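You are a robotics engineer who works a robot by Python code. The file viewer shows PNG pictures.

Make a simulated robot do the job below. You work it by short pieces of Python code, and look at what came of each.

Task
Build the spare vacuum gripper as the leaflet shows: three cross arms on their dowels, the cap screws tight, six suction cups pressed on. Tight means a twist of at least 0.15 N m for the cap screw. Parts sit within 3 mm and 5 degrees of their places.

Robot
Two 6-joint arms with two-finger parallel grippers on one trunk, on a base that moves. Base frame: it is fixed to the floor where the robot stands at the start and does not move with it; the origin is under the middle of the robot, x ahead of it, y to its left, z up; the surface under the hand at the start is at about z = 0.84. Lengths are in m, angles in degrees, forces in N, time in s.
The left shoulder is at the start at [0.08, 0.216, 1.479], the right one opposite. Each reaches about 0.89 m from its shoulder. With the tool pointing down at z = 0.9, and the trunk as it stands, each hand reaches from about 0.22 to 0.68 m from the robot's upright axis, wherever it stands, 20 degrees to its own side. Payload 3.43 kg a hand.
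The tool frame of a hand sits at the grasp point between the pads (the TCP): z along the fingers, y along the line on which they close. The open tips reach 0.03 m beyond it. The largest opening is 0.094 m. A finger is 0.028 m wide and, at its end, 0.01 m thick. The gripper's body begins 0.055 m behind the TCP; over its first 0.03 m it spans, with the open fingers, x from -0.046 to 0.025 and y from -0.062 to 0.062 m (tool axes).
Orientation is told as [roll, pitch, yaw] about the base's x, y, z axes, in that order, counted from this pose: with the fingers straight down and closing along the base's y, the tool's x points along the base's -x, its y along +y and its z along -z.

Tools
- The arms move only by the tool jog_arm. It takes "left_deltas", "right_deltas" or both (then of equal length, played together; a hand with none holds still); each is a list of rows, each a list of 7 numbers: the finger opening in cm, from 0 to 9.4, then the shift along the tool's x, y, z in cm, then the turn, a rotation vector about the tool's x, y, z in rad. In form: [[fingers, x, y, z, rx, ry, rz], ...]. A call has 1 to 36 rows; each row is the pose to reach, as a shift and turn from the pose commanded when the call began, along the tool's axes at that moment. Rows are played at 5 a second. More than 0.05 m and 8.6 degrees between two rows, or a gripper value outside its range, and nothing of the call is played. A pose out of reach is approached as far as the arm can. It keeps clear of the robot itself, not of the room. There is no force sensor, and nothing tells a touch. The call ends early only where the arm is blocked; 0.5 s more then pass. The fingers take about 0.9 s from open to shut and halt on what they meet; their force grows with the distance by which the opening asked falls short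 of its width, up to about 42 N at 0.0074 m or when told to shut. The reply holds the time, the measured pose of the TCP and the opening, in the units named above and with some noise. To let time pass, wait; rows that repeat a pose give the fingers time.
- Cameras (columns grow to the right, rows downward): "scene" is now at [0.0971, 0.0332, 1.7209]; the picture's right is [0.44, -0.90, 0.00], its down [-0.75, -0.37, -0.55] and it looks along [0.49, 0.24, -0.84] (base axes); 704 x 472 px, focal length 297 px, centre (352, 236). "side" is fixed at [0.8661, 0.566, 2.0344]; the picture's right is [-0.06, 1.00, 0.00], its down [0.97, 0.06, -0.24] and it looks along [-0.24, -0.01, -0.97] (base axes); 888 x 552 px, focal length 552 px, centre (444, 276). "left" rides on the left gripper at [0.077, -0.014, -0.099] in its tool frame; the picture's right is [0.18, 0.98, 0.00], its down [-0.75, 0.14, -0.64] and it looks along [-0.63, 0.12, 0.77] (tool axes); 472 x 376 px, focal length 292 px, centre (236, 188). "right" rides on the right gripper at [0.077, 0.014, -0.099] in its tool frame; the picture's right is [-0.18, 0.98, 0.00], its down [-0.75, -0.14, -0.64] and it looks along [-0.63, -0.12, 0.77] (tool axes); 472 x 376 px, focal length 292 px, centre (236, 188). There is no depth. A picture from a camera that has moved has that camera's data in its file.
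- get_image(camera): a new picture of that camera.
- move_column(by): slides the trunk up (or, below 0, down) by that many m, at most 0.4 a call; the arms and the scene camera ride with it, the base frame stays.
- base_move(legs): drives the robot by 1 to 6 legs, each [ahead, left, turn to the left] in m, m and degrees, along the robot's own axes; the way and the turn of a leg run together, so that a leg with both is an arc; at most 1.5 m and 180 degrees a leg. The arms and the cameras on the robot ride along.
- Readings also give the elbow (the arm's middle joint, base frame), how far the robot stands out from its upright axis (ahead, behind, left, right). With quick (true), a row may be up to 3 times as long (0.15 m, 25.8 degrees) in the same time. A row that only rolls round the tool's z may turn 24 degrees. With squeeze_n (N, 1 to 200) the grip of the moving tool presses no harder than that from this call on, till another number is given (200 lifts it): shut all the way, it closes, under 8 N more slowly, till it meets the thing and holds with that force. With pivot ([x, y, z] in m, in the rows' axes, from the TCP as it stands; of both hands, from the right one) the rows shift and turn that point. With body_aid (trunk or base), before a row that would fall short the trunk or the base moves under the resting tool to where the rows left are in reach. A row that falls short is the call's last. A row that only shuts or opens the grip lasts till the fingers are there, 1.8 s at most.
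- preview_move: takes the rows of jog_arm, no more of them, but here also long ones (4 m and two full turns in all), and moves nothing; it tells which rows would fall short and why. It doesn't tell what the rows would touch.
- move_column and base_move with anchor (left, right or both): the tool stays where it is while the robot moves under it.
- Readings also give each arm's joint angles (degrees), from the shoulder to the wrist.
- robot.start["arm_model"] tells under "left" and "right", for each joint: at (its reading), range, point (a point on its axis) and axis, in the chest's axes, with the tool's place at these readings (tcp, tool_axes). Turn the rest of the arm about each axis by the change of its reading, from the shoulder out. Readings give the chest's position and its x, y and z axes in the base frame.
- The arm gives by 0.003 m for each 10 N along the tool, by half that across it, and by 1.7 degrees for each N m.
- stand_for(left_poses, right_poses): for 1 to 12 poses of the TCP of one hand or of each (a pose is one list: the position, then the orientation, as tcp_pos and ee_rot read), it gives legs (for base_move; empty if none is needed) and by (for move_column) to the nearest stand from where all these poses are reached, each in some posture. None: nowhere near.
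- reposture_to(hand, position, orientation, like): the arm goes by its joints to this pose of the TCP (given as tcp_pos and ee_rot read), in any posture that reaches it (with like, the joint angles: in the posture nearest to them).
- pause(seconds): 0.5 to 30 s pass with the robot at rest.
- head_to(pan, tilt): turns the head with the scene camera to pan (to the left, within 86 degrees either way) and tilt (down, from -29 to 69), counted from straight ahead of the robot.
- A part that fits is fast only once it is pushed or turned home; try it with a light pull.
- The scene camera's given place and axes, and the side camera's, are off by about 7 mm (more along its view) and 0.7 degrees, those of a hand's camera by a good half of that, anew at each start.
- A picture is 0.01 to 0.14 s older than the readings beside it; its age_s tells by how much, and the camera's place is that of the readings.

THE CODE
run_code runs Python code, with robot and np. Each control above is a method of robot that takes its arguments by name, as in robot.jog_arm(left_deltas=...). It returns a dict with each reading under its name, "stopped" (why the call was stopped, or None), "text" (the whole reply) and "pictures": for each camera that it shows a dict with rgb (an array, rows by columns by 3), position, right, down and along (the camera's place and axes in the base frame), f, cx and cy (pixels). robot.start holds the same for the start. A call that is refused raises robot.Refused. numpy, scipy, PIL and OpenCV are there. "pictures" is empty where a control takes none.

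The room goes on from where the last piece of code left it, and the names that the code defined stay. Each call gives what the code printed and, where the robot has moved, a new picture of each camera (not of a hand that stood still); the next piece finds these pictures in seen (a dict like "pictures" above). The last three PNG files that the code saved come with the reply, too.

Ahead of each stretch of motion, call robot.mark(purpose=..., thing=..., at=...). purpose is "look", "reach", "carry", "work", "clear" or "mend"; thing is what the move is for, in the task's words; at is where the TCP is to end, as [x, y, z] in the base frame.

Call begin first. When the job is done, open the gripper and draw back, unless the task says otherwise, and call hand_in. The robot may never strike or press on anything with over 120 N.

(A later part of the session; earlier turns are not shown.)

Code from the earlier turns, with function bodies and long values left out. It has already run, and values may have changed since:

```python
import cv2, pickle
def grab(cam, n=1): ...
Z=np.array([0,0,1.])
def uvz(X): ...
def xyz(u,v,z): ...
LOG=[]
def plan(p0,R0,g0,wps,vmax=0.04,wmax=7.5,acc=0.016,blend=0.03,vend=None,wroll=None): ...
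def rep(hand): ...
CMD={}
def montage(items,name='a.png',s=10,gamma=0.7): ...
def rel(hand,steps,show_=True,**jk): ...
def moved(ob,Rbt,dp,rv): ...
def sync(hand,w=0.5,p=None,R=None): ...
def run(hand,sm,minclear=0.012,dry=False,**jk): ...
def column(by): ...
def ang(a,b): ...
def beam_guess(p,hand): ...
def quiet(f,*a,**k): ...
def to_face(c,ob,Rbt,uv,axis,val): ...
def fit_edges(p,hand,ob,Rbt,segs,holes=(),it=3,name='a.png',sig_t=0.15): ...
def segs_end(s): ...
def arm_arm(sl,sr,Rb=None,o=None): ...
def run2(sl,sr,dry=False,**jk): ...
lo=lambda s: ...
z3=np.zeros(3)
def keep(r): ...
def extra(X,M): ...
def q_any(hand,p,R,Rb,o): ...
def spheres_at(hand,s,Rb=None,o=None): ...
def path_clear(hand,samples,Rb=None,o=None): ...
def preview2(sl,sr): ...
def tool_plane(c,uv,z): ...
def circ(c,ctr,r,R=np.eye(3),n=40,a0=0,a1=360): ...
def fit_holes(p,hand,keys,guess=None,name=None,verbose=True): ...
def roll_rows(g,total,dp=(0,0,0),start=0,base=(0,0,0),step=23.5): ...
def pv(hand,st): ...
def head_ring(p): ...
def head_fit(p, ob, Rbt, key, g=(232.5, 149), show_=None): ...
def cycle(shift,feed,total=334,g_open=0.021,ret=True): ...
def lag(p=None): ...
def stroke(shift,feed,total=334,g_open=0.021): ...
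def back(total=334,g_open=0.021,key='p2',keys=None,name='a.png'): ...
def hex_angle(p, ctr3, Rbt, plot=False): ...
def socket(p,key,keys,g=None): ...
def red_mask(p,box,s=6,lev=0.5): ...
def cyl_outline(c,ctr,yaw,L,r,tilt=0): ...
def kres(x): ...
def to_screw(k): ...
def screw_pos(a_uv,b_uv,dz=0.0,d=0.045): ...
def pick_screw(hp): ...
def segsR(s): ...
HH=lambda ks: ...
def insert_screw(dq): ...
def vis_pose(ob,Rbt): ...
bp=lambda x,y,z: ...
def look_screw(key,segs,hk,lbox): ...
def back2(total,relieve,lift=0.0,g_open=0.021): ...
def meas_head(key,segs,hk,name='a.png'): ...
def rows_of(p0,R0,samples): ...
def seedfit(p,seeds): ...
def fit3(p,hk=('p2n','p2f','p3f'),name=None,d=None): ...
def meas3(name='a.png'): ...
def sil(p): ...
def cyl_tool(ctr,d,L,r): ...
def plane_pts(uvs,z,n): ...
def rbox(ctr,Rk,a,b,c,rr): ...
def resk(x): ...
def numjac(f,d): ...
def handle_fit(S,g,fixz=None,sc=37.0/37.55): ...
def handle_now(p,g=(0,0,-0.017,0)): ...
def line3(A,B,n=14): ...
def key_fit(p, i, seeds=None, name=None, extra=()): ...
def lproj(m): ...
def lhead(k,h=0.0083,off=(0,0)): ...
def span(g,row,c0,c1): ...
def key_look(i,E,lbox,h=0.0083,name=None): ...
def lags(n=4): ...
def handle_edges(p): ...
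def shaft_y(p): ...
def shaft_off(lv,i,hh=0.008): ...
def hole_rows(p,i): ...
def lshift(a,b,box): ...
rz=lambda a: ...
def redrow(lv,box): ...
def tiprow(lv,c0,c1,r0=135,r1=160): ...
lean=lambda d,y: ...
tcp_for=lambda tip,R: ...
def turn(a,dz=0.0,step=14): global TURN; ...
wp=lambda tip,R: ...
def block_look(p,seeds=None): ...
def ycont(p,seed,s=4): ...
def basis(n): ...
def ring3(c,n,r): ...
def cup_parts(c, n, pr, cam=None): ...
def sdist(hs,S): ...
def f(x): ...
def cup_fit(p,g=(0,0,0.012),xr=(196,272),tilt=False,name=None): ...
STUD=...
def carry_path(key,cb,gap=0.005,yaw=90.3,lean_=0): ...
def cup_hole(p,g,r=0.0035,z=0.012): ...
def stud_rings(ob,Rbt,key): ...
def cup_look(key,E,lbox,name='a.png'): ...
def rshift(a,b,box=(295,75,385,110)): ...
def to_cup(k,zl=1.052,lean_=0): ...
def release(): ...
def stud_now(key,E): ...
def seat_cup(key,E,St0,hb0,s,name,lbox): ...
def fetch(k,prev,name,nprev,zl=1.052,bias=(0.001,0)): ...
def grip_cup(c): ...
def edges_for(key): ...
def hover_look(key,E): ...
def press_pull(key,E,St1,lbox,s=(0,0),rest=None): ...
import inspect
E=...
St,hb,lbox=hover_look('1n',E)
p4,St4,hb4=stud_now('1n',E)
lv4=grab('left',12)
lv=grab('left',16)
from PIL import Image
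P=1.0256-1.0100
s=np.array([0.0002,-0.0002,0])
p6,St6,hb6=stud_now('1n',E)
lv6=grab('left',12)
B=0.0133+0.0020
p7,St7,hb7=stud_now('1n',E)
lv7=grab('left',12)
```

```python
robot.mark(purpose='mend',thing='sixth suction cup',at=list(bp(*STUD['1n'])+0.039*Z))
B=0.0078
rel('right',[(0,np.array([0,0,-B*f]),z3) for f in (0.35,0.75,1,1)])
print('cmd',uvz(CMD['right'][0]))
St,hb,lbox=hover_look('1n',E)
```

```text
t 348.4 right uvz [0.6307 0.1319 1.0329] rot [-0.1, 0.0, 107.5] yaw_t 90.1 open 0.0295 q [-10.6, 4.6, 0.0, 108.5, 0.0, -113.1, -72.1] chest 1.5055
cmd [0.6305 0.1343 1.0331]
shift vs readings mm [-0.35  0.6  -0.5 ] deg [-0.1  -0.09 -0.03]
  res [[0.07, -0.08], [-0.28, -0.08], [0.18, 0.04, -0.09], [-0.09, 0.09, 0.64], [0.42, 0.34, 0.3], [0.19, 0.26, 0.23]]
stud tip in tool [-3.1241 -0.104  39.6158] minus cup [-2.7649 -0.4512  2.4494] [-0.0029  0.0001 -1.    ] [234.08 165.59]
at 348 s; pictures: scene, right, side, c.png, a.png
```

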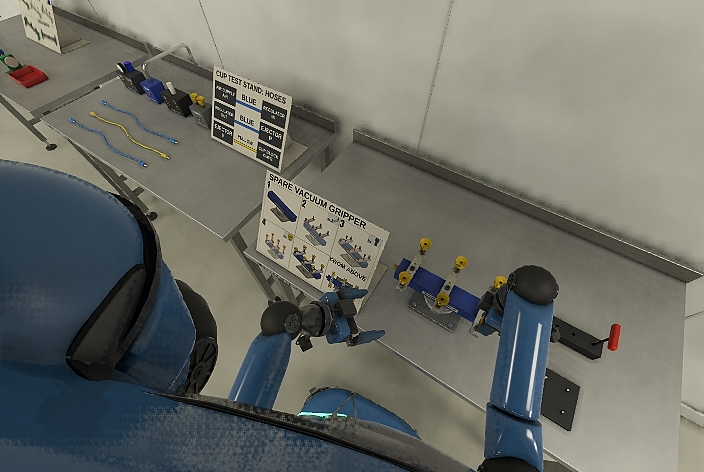

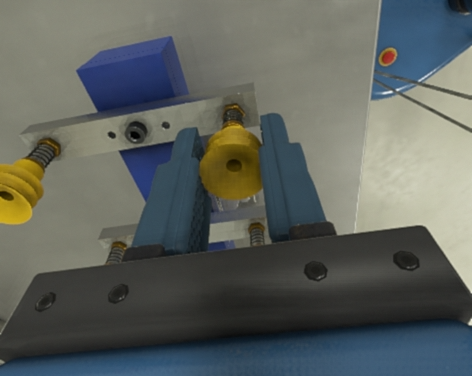

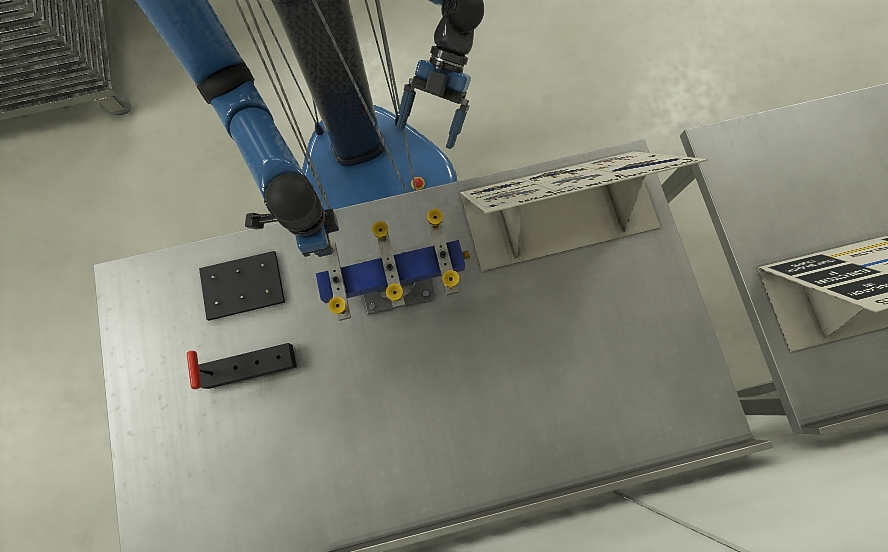

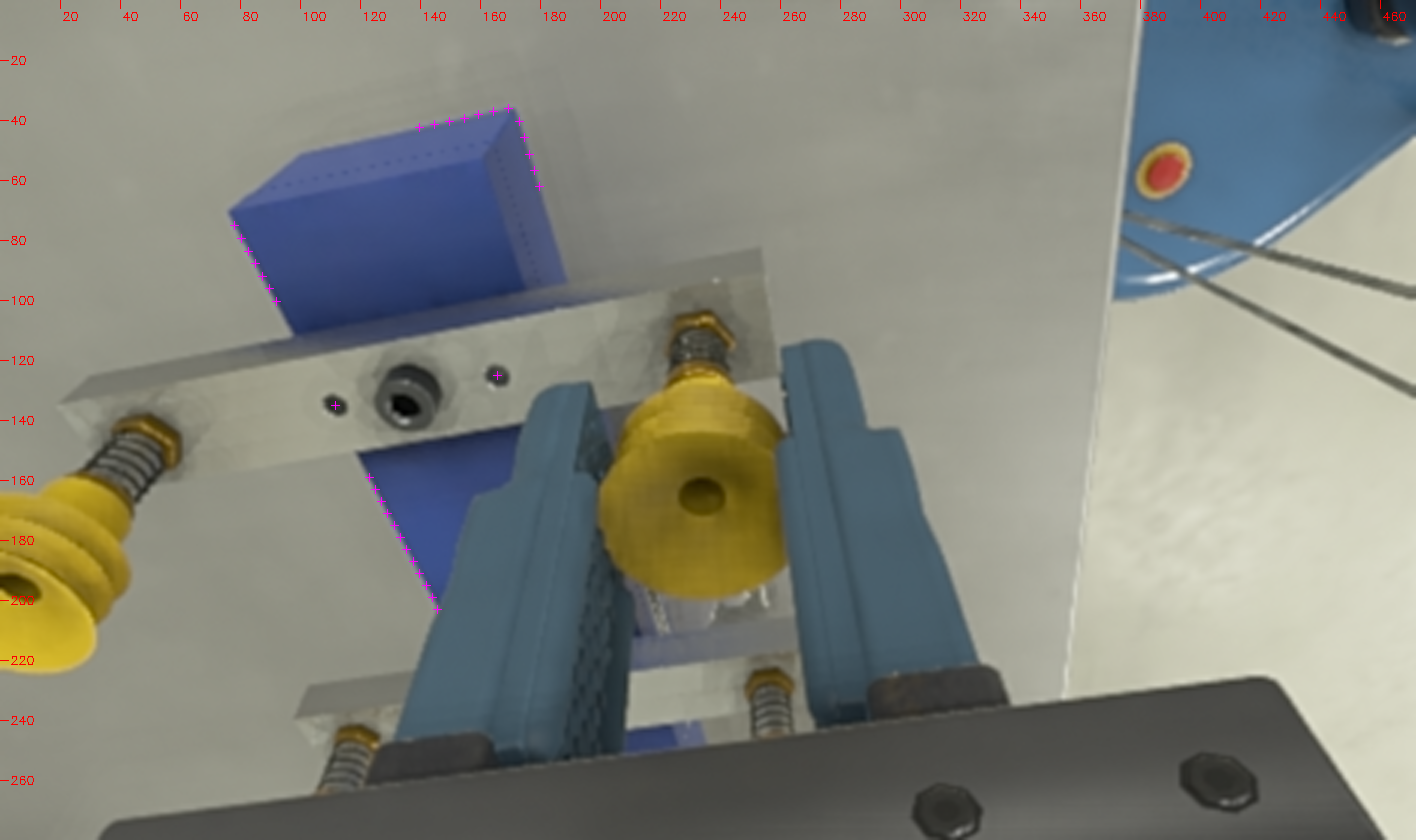

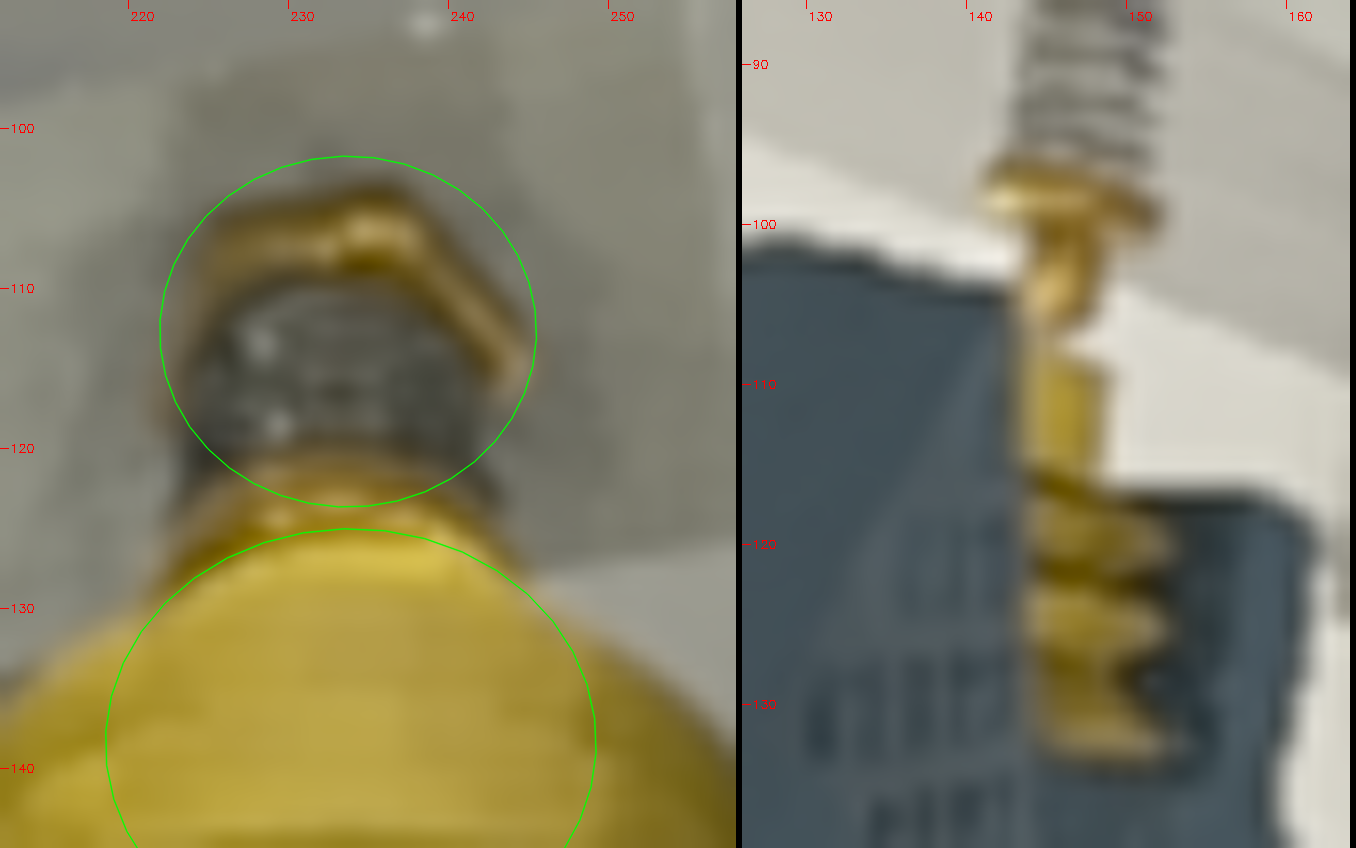

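```python
s=np.array([-0.0018,-0.0005,0.0])
rel('right',[(0,s*f,z3) for f in (0.5,1,1)])
print('cmd',uvz(CMD['right'][0]))
St,hb,lbox=hover_look('1n',E)
```

```text
t 349.0 right uvz [0.631  0.1344 1.036 ] rot [-0.1, 0.0, 107.5] yaw_t 90.1 open 0.0295 q [-11.0, 4.9, 0.0, 108.3, 0.0, -113.1, -71.8] chest 1.5055
cmd [0.631  0.1361 1.0331]
shift vs readings mm [-0.13 -0.13  0.02] deg [-0.1  -0.09  0.02]
  res [[0.03, -0.1], [-0.2, -0.06], [0.16, 0.04, -0.07], [-0.12, 0.07, 0.41], [0.52, 0.36, 0.27], [0.16, 0.24, 0.23]]
stud tip in tool [-0.2713  0.8653 40.2677] minus cup [0.0879 0.5181 3.1013] [-0.0023  0.0002 -1.    ] [234.08 165.58]
at 349 s; pictures: scene, side, c.png, a.png
```

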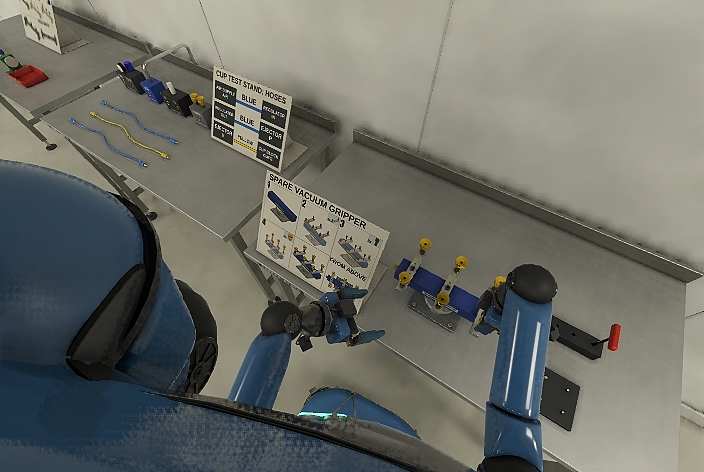

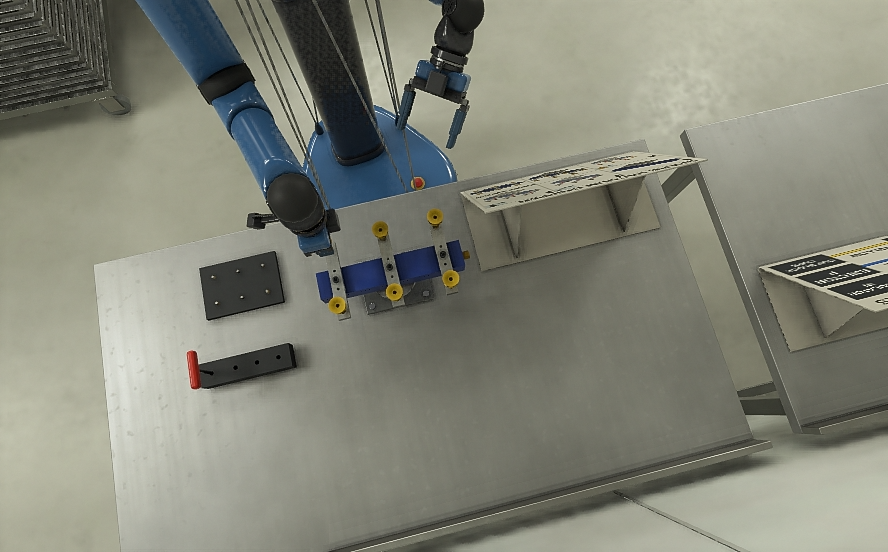

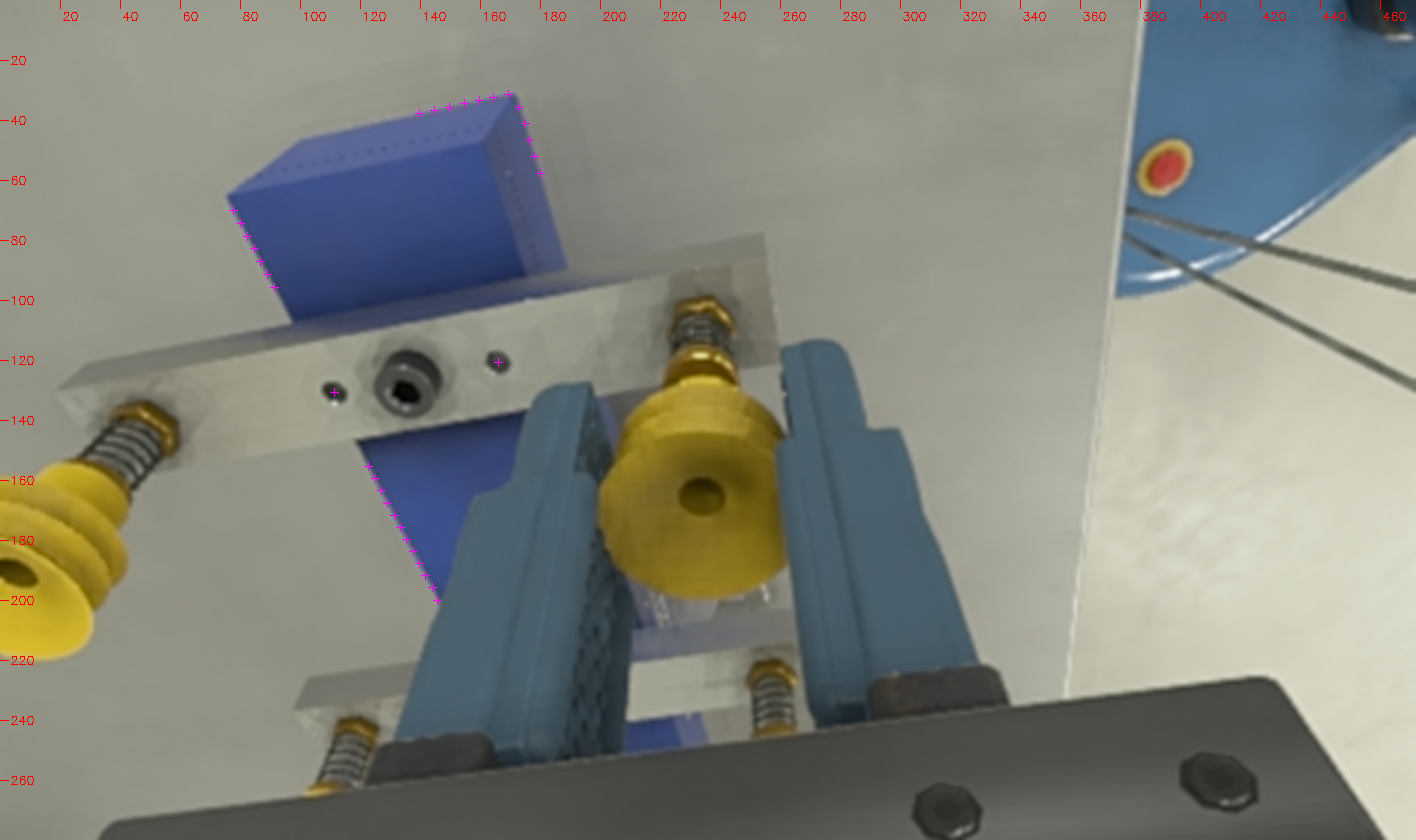

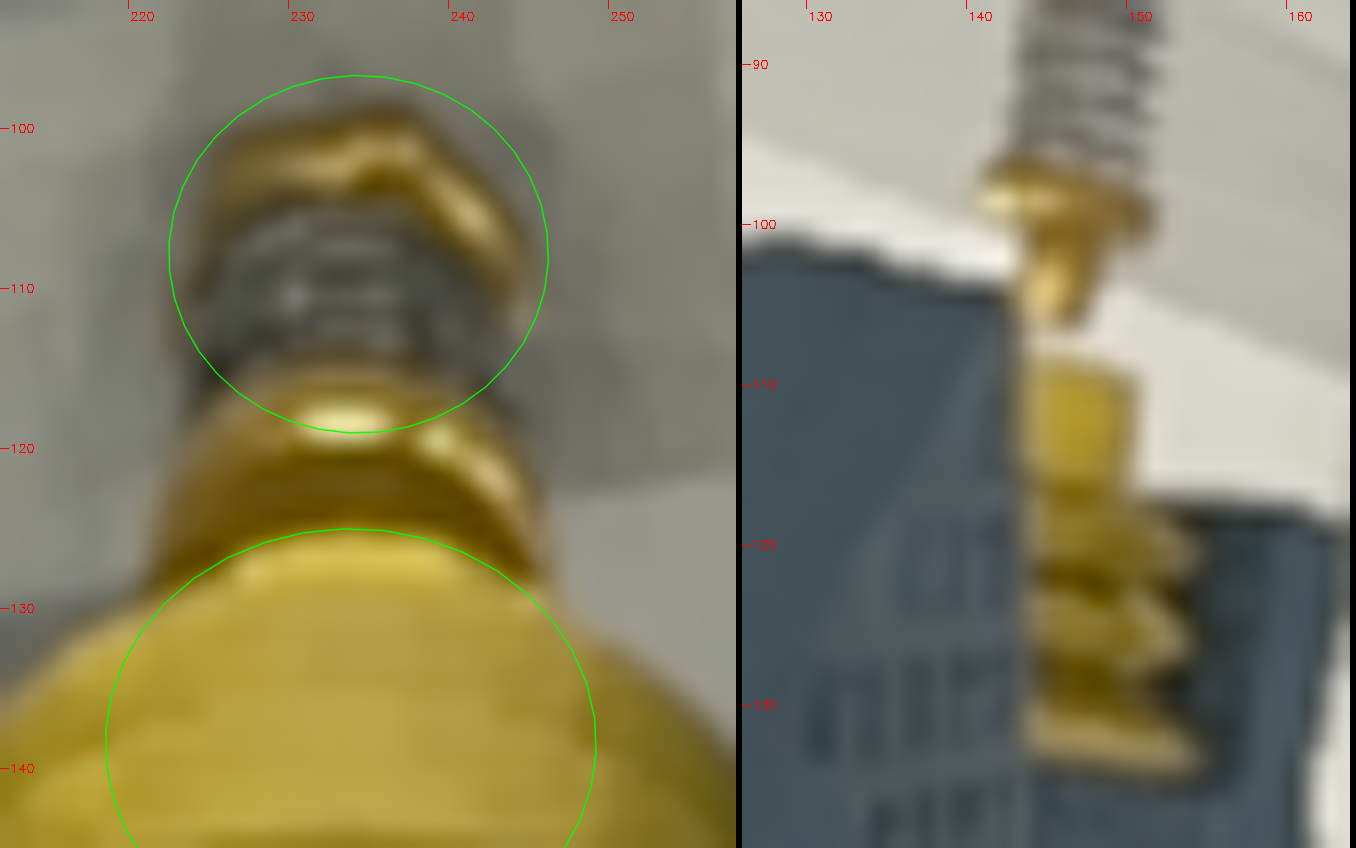

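```python
D=0.0072
rel('right',[(0,np.array([0,0,D*f]),z3) for f in (0.14,0.4,0.72,1,1)])
print('cmd',uvz(CMD['right'][0]))
p8,St8,hb8=stud_now('1n',E);lv8=grab('left',12)
print('nut shift vs press',rshift(p6,p8,(220,102,250,118)),'cup shift in left view',lshift(lv6,lv8,(145,108,158,128)),'spring',lshift(lv6,lv8,(140,72,156,95)))
montage([(p8,(212,92,258,145)),(lv8,lbox)],'a.png',s=14)
```

```text
t 350.1 right uvz [0.631  0.1354 1.0266] rot [-0.1, 0.1, 107.5] yaw_t 90.1 open 0.0295 q [-11.2, 4.6, 0.0, 107.1, -0.2, -111.7, -71.6] chest 1.505
cmd [0.631  0.1361 1.0259]
stud tip in tool [ 0.57  1.11 32.14] cup hole px [234.08 165.58]
nut shift vs press (np.float64(-0.625), np.float64(-3.75), 0.95) cup shift in left view (np.float64(-0.16666666666666696), np.float64(2.666666666666668), 0.9063045382499695) spring (np.float64(-0.666666666666667), np.float64(0.16666666666666607), 0.9726734161376953)
at 350 s; pictures: scene, right, side, a.png
```

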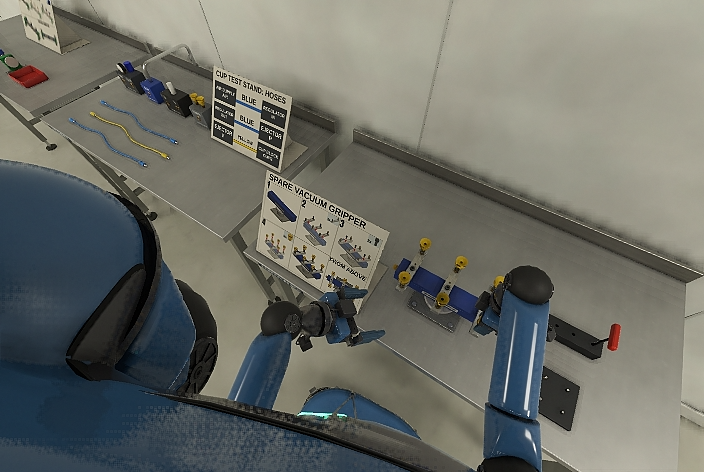

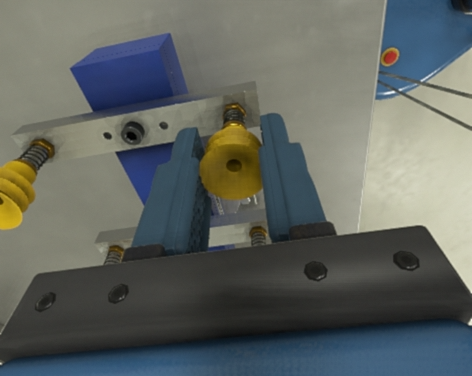

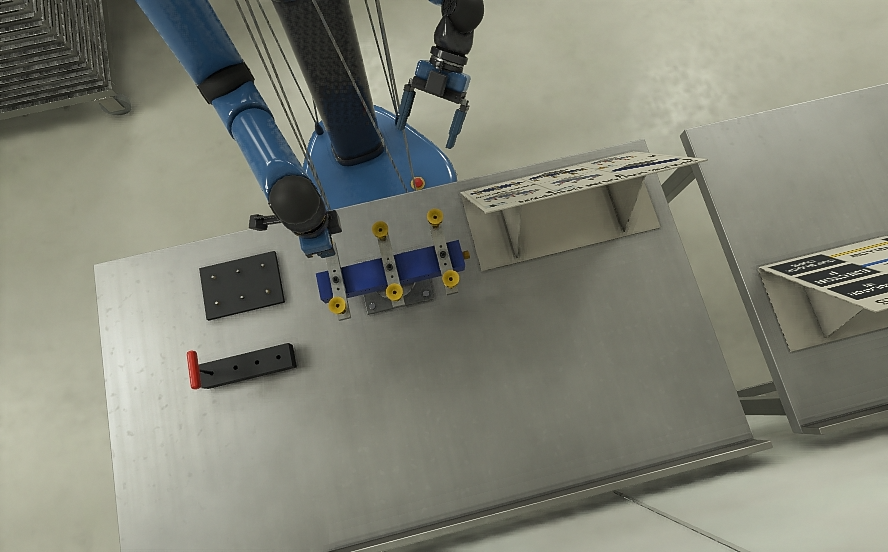

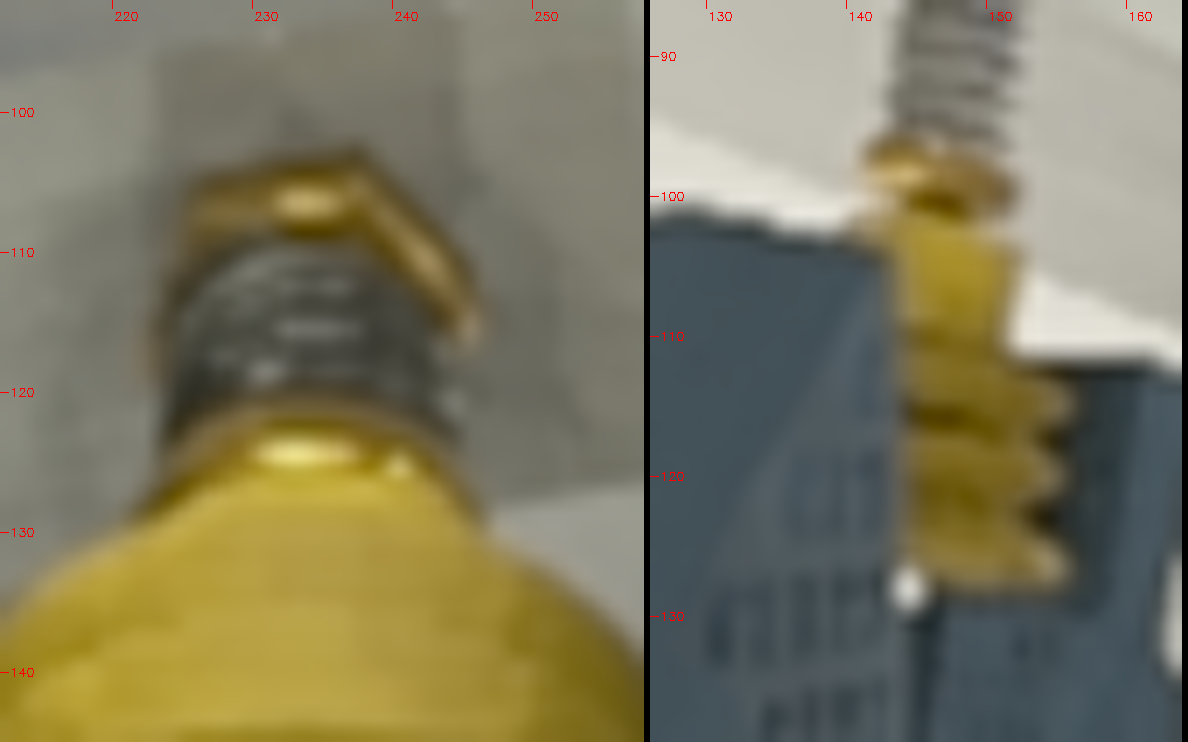

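```python
robot.mark(purpose='work',thing='sixth suction cup',at=list(bp(*STUD['1n'])+0.030*Z))
s=np.array([0.0008,0.0001,0])
rel('right',[(0,s*min(1,0.6+0.4*i)+np.array([0,0,d*1e-3]),z3) for i,d in enumerate((1.8,4.8,8.3,11.2,11.2,11.2,7.5,4.2,2.4,1.8,1.8))])
print('cmd',uvz(CMD['right'][0]))
p9,St9,hb9=stud_now('1n',E);lv9=grab('left',12)
print('nut shift vs press',rshift(p4,p9,(220,102,250,118)),'cup shift in left view',lshift(lv4,lv9,(145,108,158,128)),'spring',lshift(lv4,lv9,(140,72,156,95)))
montage([(p9,(212,92,258,145)),(lv9,lbox)],'a.png',s=14)
```

```text
t 352.5 right uvz [0.6307 0.1354 1.0222] rot [-0.7, 0.0, 107.6] yaw_t 90.2 open 0.0295 q [-11.1, 4.2, 0.0, 107.2, -0.1, -110.7, -71.8] chest 1.5059
cmd [0.6309 0.1353 1.0241]
stud tip in tool [ 0.11  1.38 29.07] cup hole px [234.08 165.58]
nut shift vs press (np.float64(0.75), np.float64(-0.75), 0.918) cup shift in left view (np.float64(-0.16666666666666696), np.float64(-0.16666666666666607), 0.9825112223625183) spring (np.float64(-0.33333333333333304), np.float64(-0.3333333333333339), 0.9721370339393616)
at 353 s; pictures: scene, right, side, a.png
```

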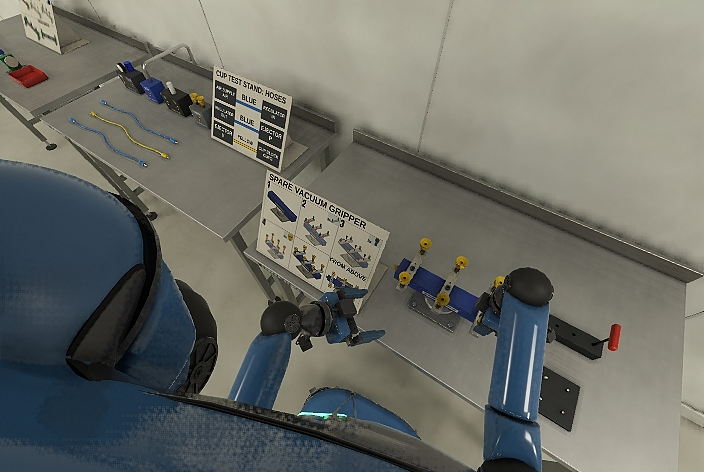

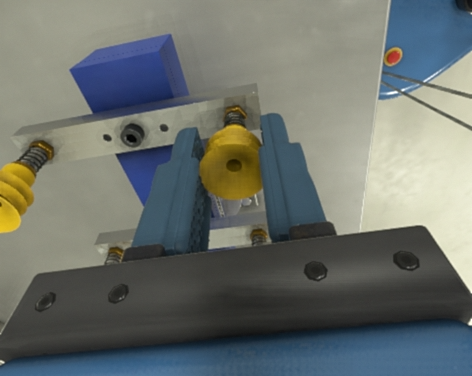

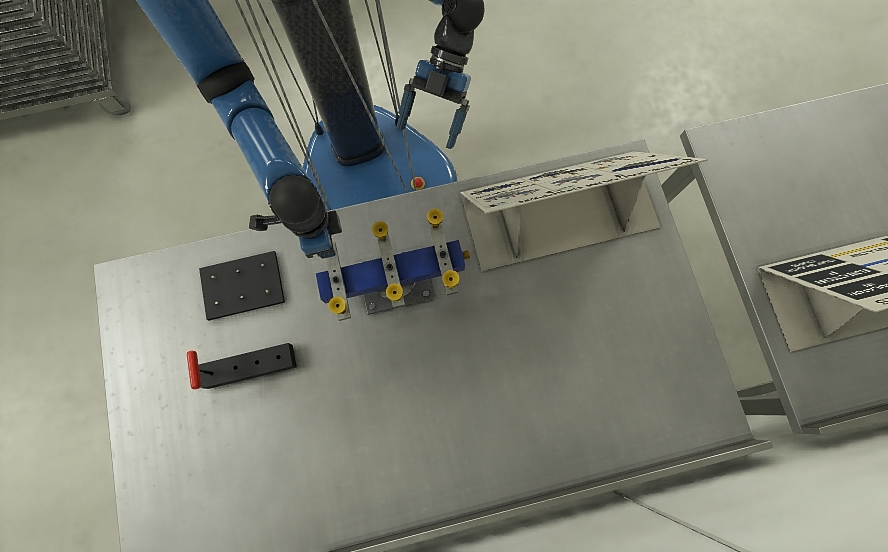

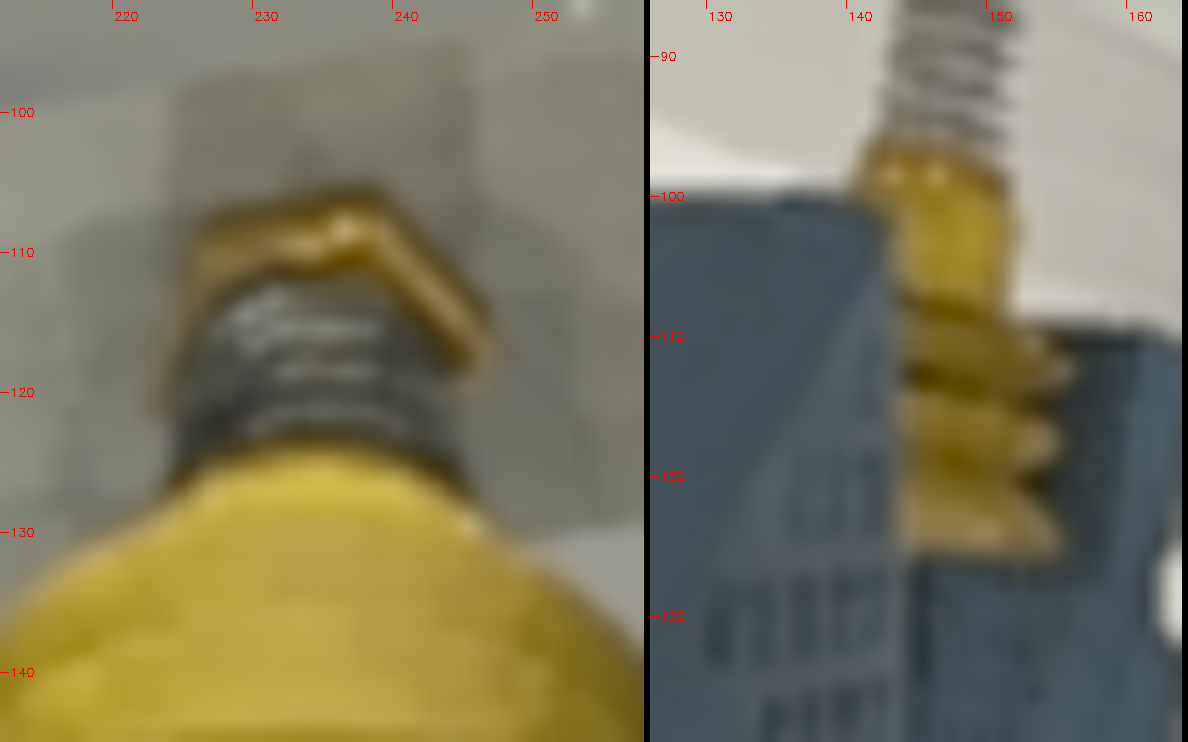

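```python
robot.mark(purpose='clear',thing='sixth suction cup',at=list(xyz(0.66,-0.02,1.04)))
release();rep('right')
p10=grab('right',8);ob,Rbt=quiet(key_fit,p10,1,None,None,E);St10=ob+Rbt@STUD['1n'];print(St9*1e3,St10*1e3)
lv10=grab('left',12)
print('nut shift',rshift(p9,p10,(220,102,250,118)),'cup in left view',lshift(lv9,lv10,(145,108,154,128)),'spring',lshift(lv9,lv10,(140,72,156,95)),'hand body in left view',lshift(lv9,lv10,(150,165,176,215)))
montage([(p10,(212,92,258,145)),(lv10,lbox)],'a.png',s=14)
```

```text
t 353.3 right uvz [0.6306 0.1337 1.025 ] rot [0.1, -0.1, 107.6] yaw_t 90.2 open 0.0424 q [-10.8, 4.5, 0.0, 106.9, 0.2, -111.4, -71.9] chest 1.506
[ 0.1108  1.3769 29.0717] [-1.0589  0.7127 29.8586]
nut shift (np.float64(-1.875), np.float64(1.0), 0.916) cup in left view (np.float64(2.333333333333334), np.float64(1.333333333333334), 0.734219491481781) spring (np.float64(0.16666666666666607), np.float64(0.16666666666666607), 0.9761046767234802) hand body in left view (np.float64(0.0), np.float64(0.5), 0.9590544700622559)
at 353 s; pictures: scene, right, side, a.png
```

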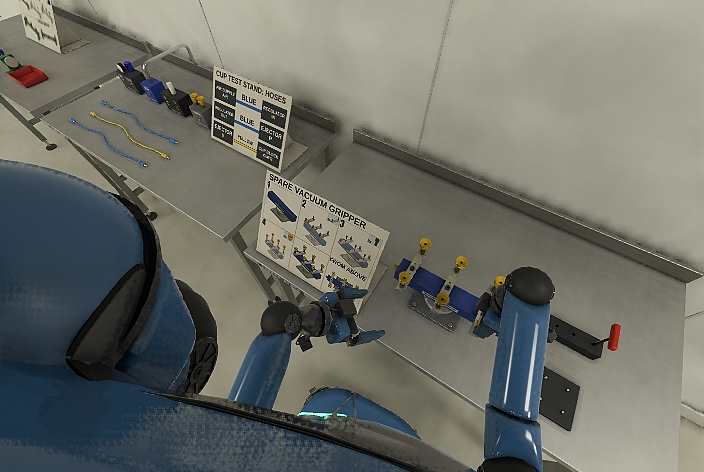

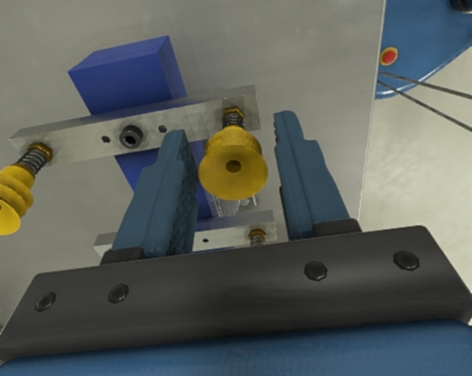

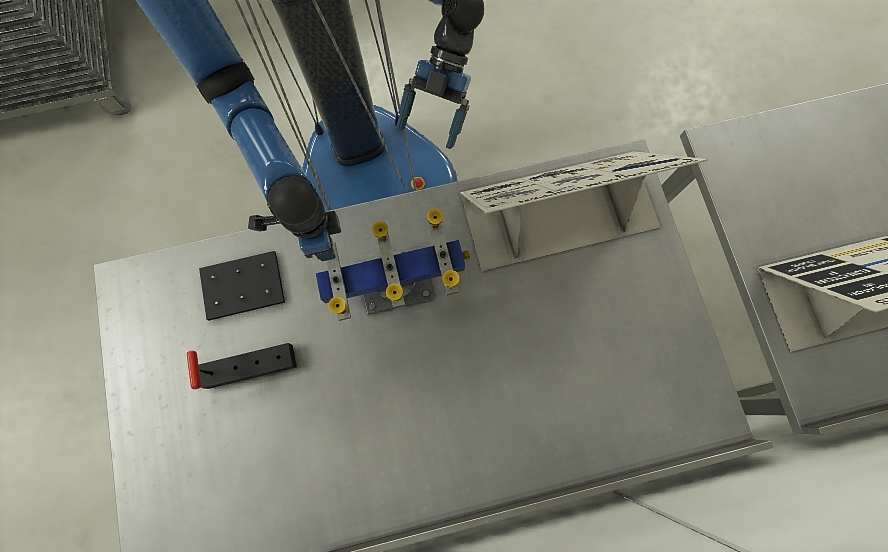

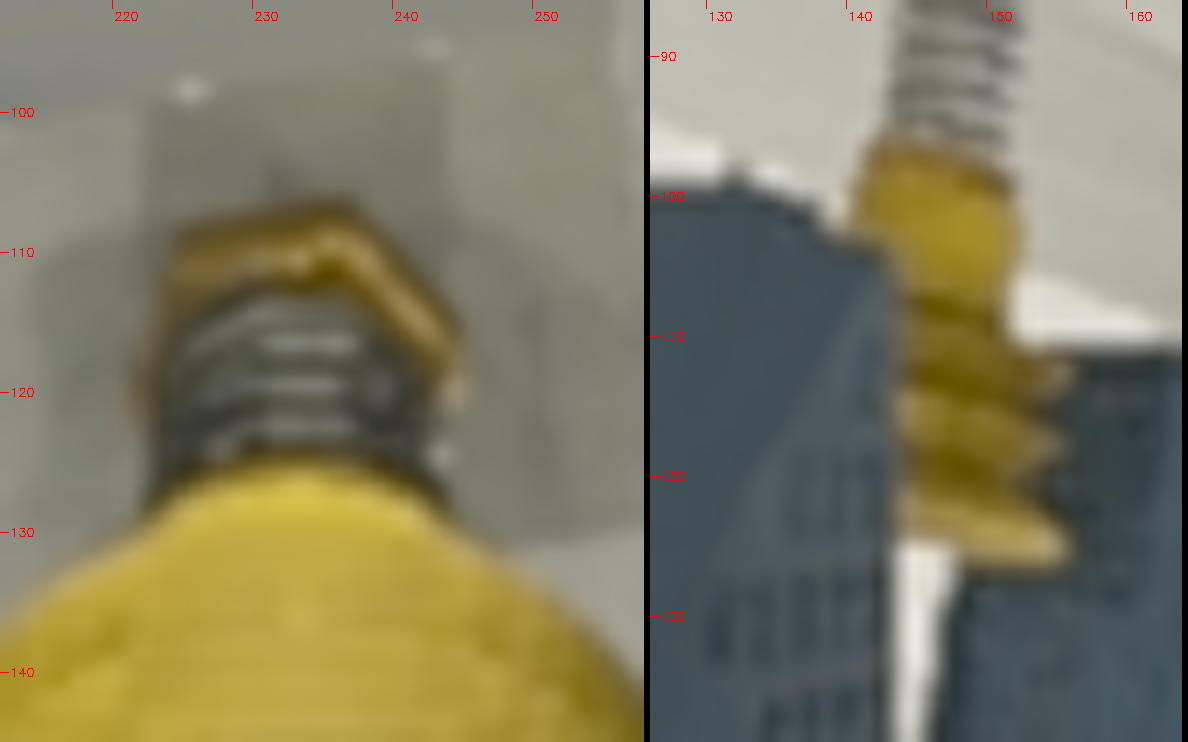

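```python
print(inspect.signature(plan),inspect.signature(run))
p0,R0=CMD['right']
wp=[(xyz(0.631,0.095,1.031),R0,0.046),(xyz(0.64,0.03,1.036),R0,0.075),(xyz(0.67,-0.03,1.06),R0,0.094)]
sm=plan(p0,R0,0.042,wp,vmax=0.04)
for s_ in sm: print(np.round(uvz(s_[0]),4),round(s_[2],3))
run('right',sm,dry=True)
```

```text
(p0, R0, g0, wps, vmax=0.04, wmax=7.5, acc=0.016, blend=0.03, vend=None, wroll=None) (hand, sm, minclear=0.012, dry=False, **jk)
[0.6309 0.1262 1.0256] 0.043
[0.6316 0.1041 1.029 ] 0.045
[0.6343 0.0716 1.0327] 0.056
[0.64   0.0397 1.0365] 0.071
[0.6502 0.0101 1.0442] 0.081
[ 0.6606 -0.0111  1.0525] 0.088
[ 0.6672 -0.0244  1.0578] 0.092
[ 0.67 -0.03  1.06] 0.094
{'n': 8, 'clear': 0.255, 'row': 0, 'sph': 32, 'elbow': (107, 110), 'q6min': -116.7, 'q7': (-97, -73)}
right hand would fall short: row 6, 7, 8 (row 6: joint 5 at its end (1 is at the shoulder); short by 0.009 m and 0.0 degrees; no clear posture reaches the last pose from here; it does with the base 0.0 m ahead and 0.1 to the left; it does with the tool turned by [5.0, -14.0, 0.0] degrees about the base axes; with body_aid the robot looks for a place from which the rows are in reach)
at 353 s; pictures: scene, side
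```

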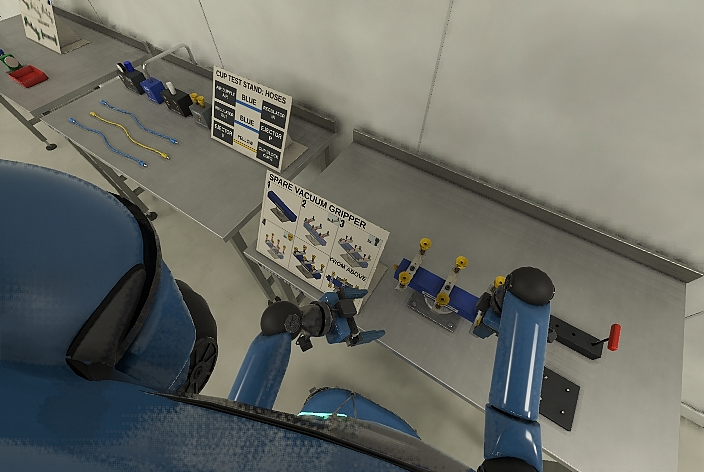

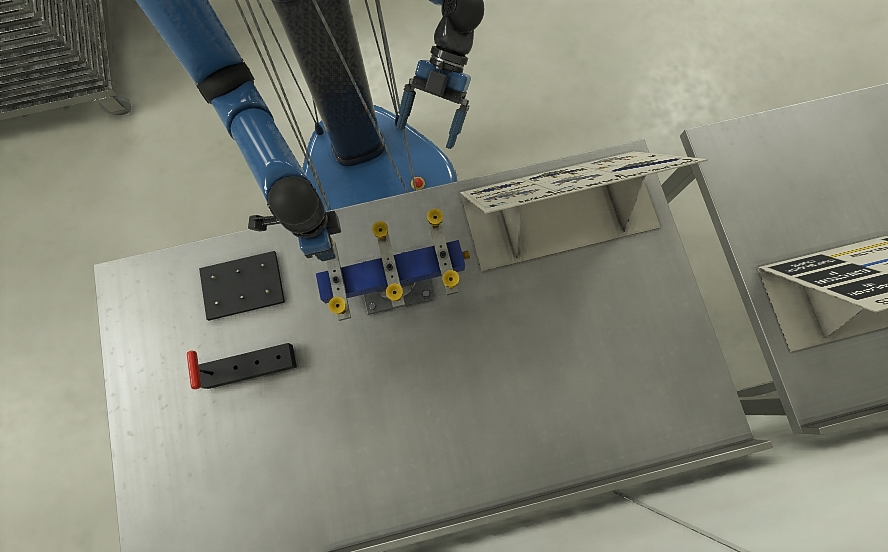

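```python
wp=[(xyz(0.631,0.09,1.028),R0,0.05),(xyz(0.64,0.03,1.03),R0,0.078),(xyz(0.66,-0.03,1.03),R0,0.094)]
sm=plan(p0,R0,0.042,wp,vmax=0.04)
import io,contextlib
buf=io.StringIO()
with contextlib.redirect_stdout(buf): run('right',sm,dry=True)
print(buf.getvalue())
if 'short' not in buf.getvalue():
    robot.mark(purpose='clear',thing='sixth suction cup',at=list(xyz(0.66,-0.03,1.03)))
    run('right',sm)
    lv=grab('left',16);sd=grab('side',8);sc=grab('scene',8)
    im=np.clip(lv['rgb'],0,255).astype(np.uint8)[20:170,100:400][::-1,::-1]
    Image.fromarray(cv2.resize(im,None,fx=5,fy=5,interpolation=cv2.INTER_CUBIC)).save('b.png')
    montage([(sd,(300,195,490,330))],'a.png',s=7)
    montage([(sc,(255,170,530,345))],'c.png',s=5)
```

```text
{'n': 7, 'clear': 0.257, 'row': 0, 'sph': 32, 'elbow': (105, 110), 'q6min': -112.5, 'q7': (-97, -73)}
every row is in reach

{'n': 7, 'clear': 0.257, 'row': 0, 'sph': 32, 'elbow': (105, 110), 'q6min': -112.5, 'q7': (-97, -73)}
t 355.6 right uvz [ 0.6596 -0.0308  1.0301] rot [-0.3, -0.1, 107.7] yaw_t 90.3 open 0.0923 q [14.5, 6.6, 0.0, 105.5, 0.1, -111.8, -97.3] chest 1.506
at 356 s; pictures: scene, right, side, b.png, a.png, c.png
```

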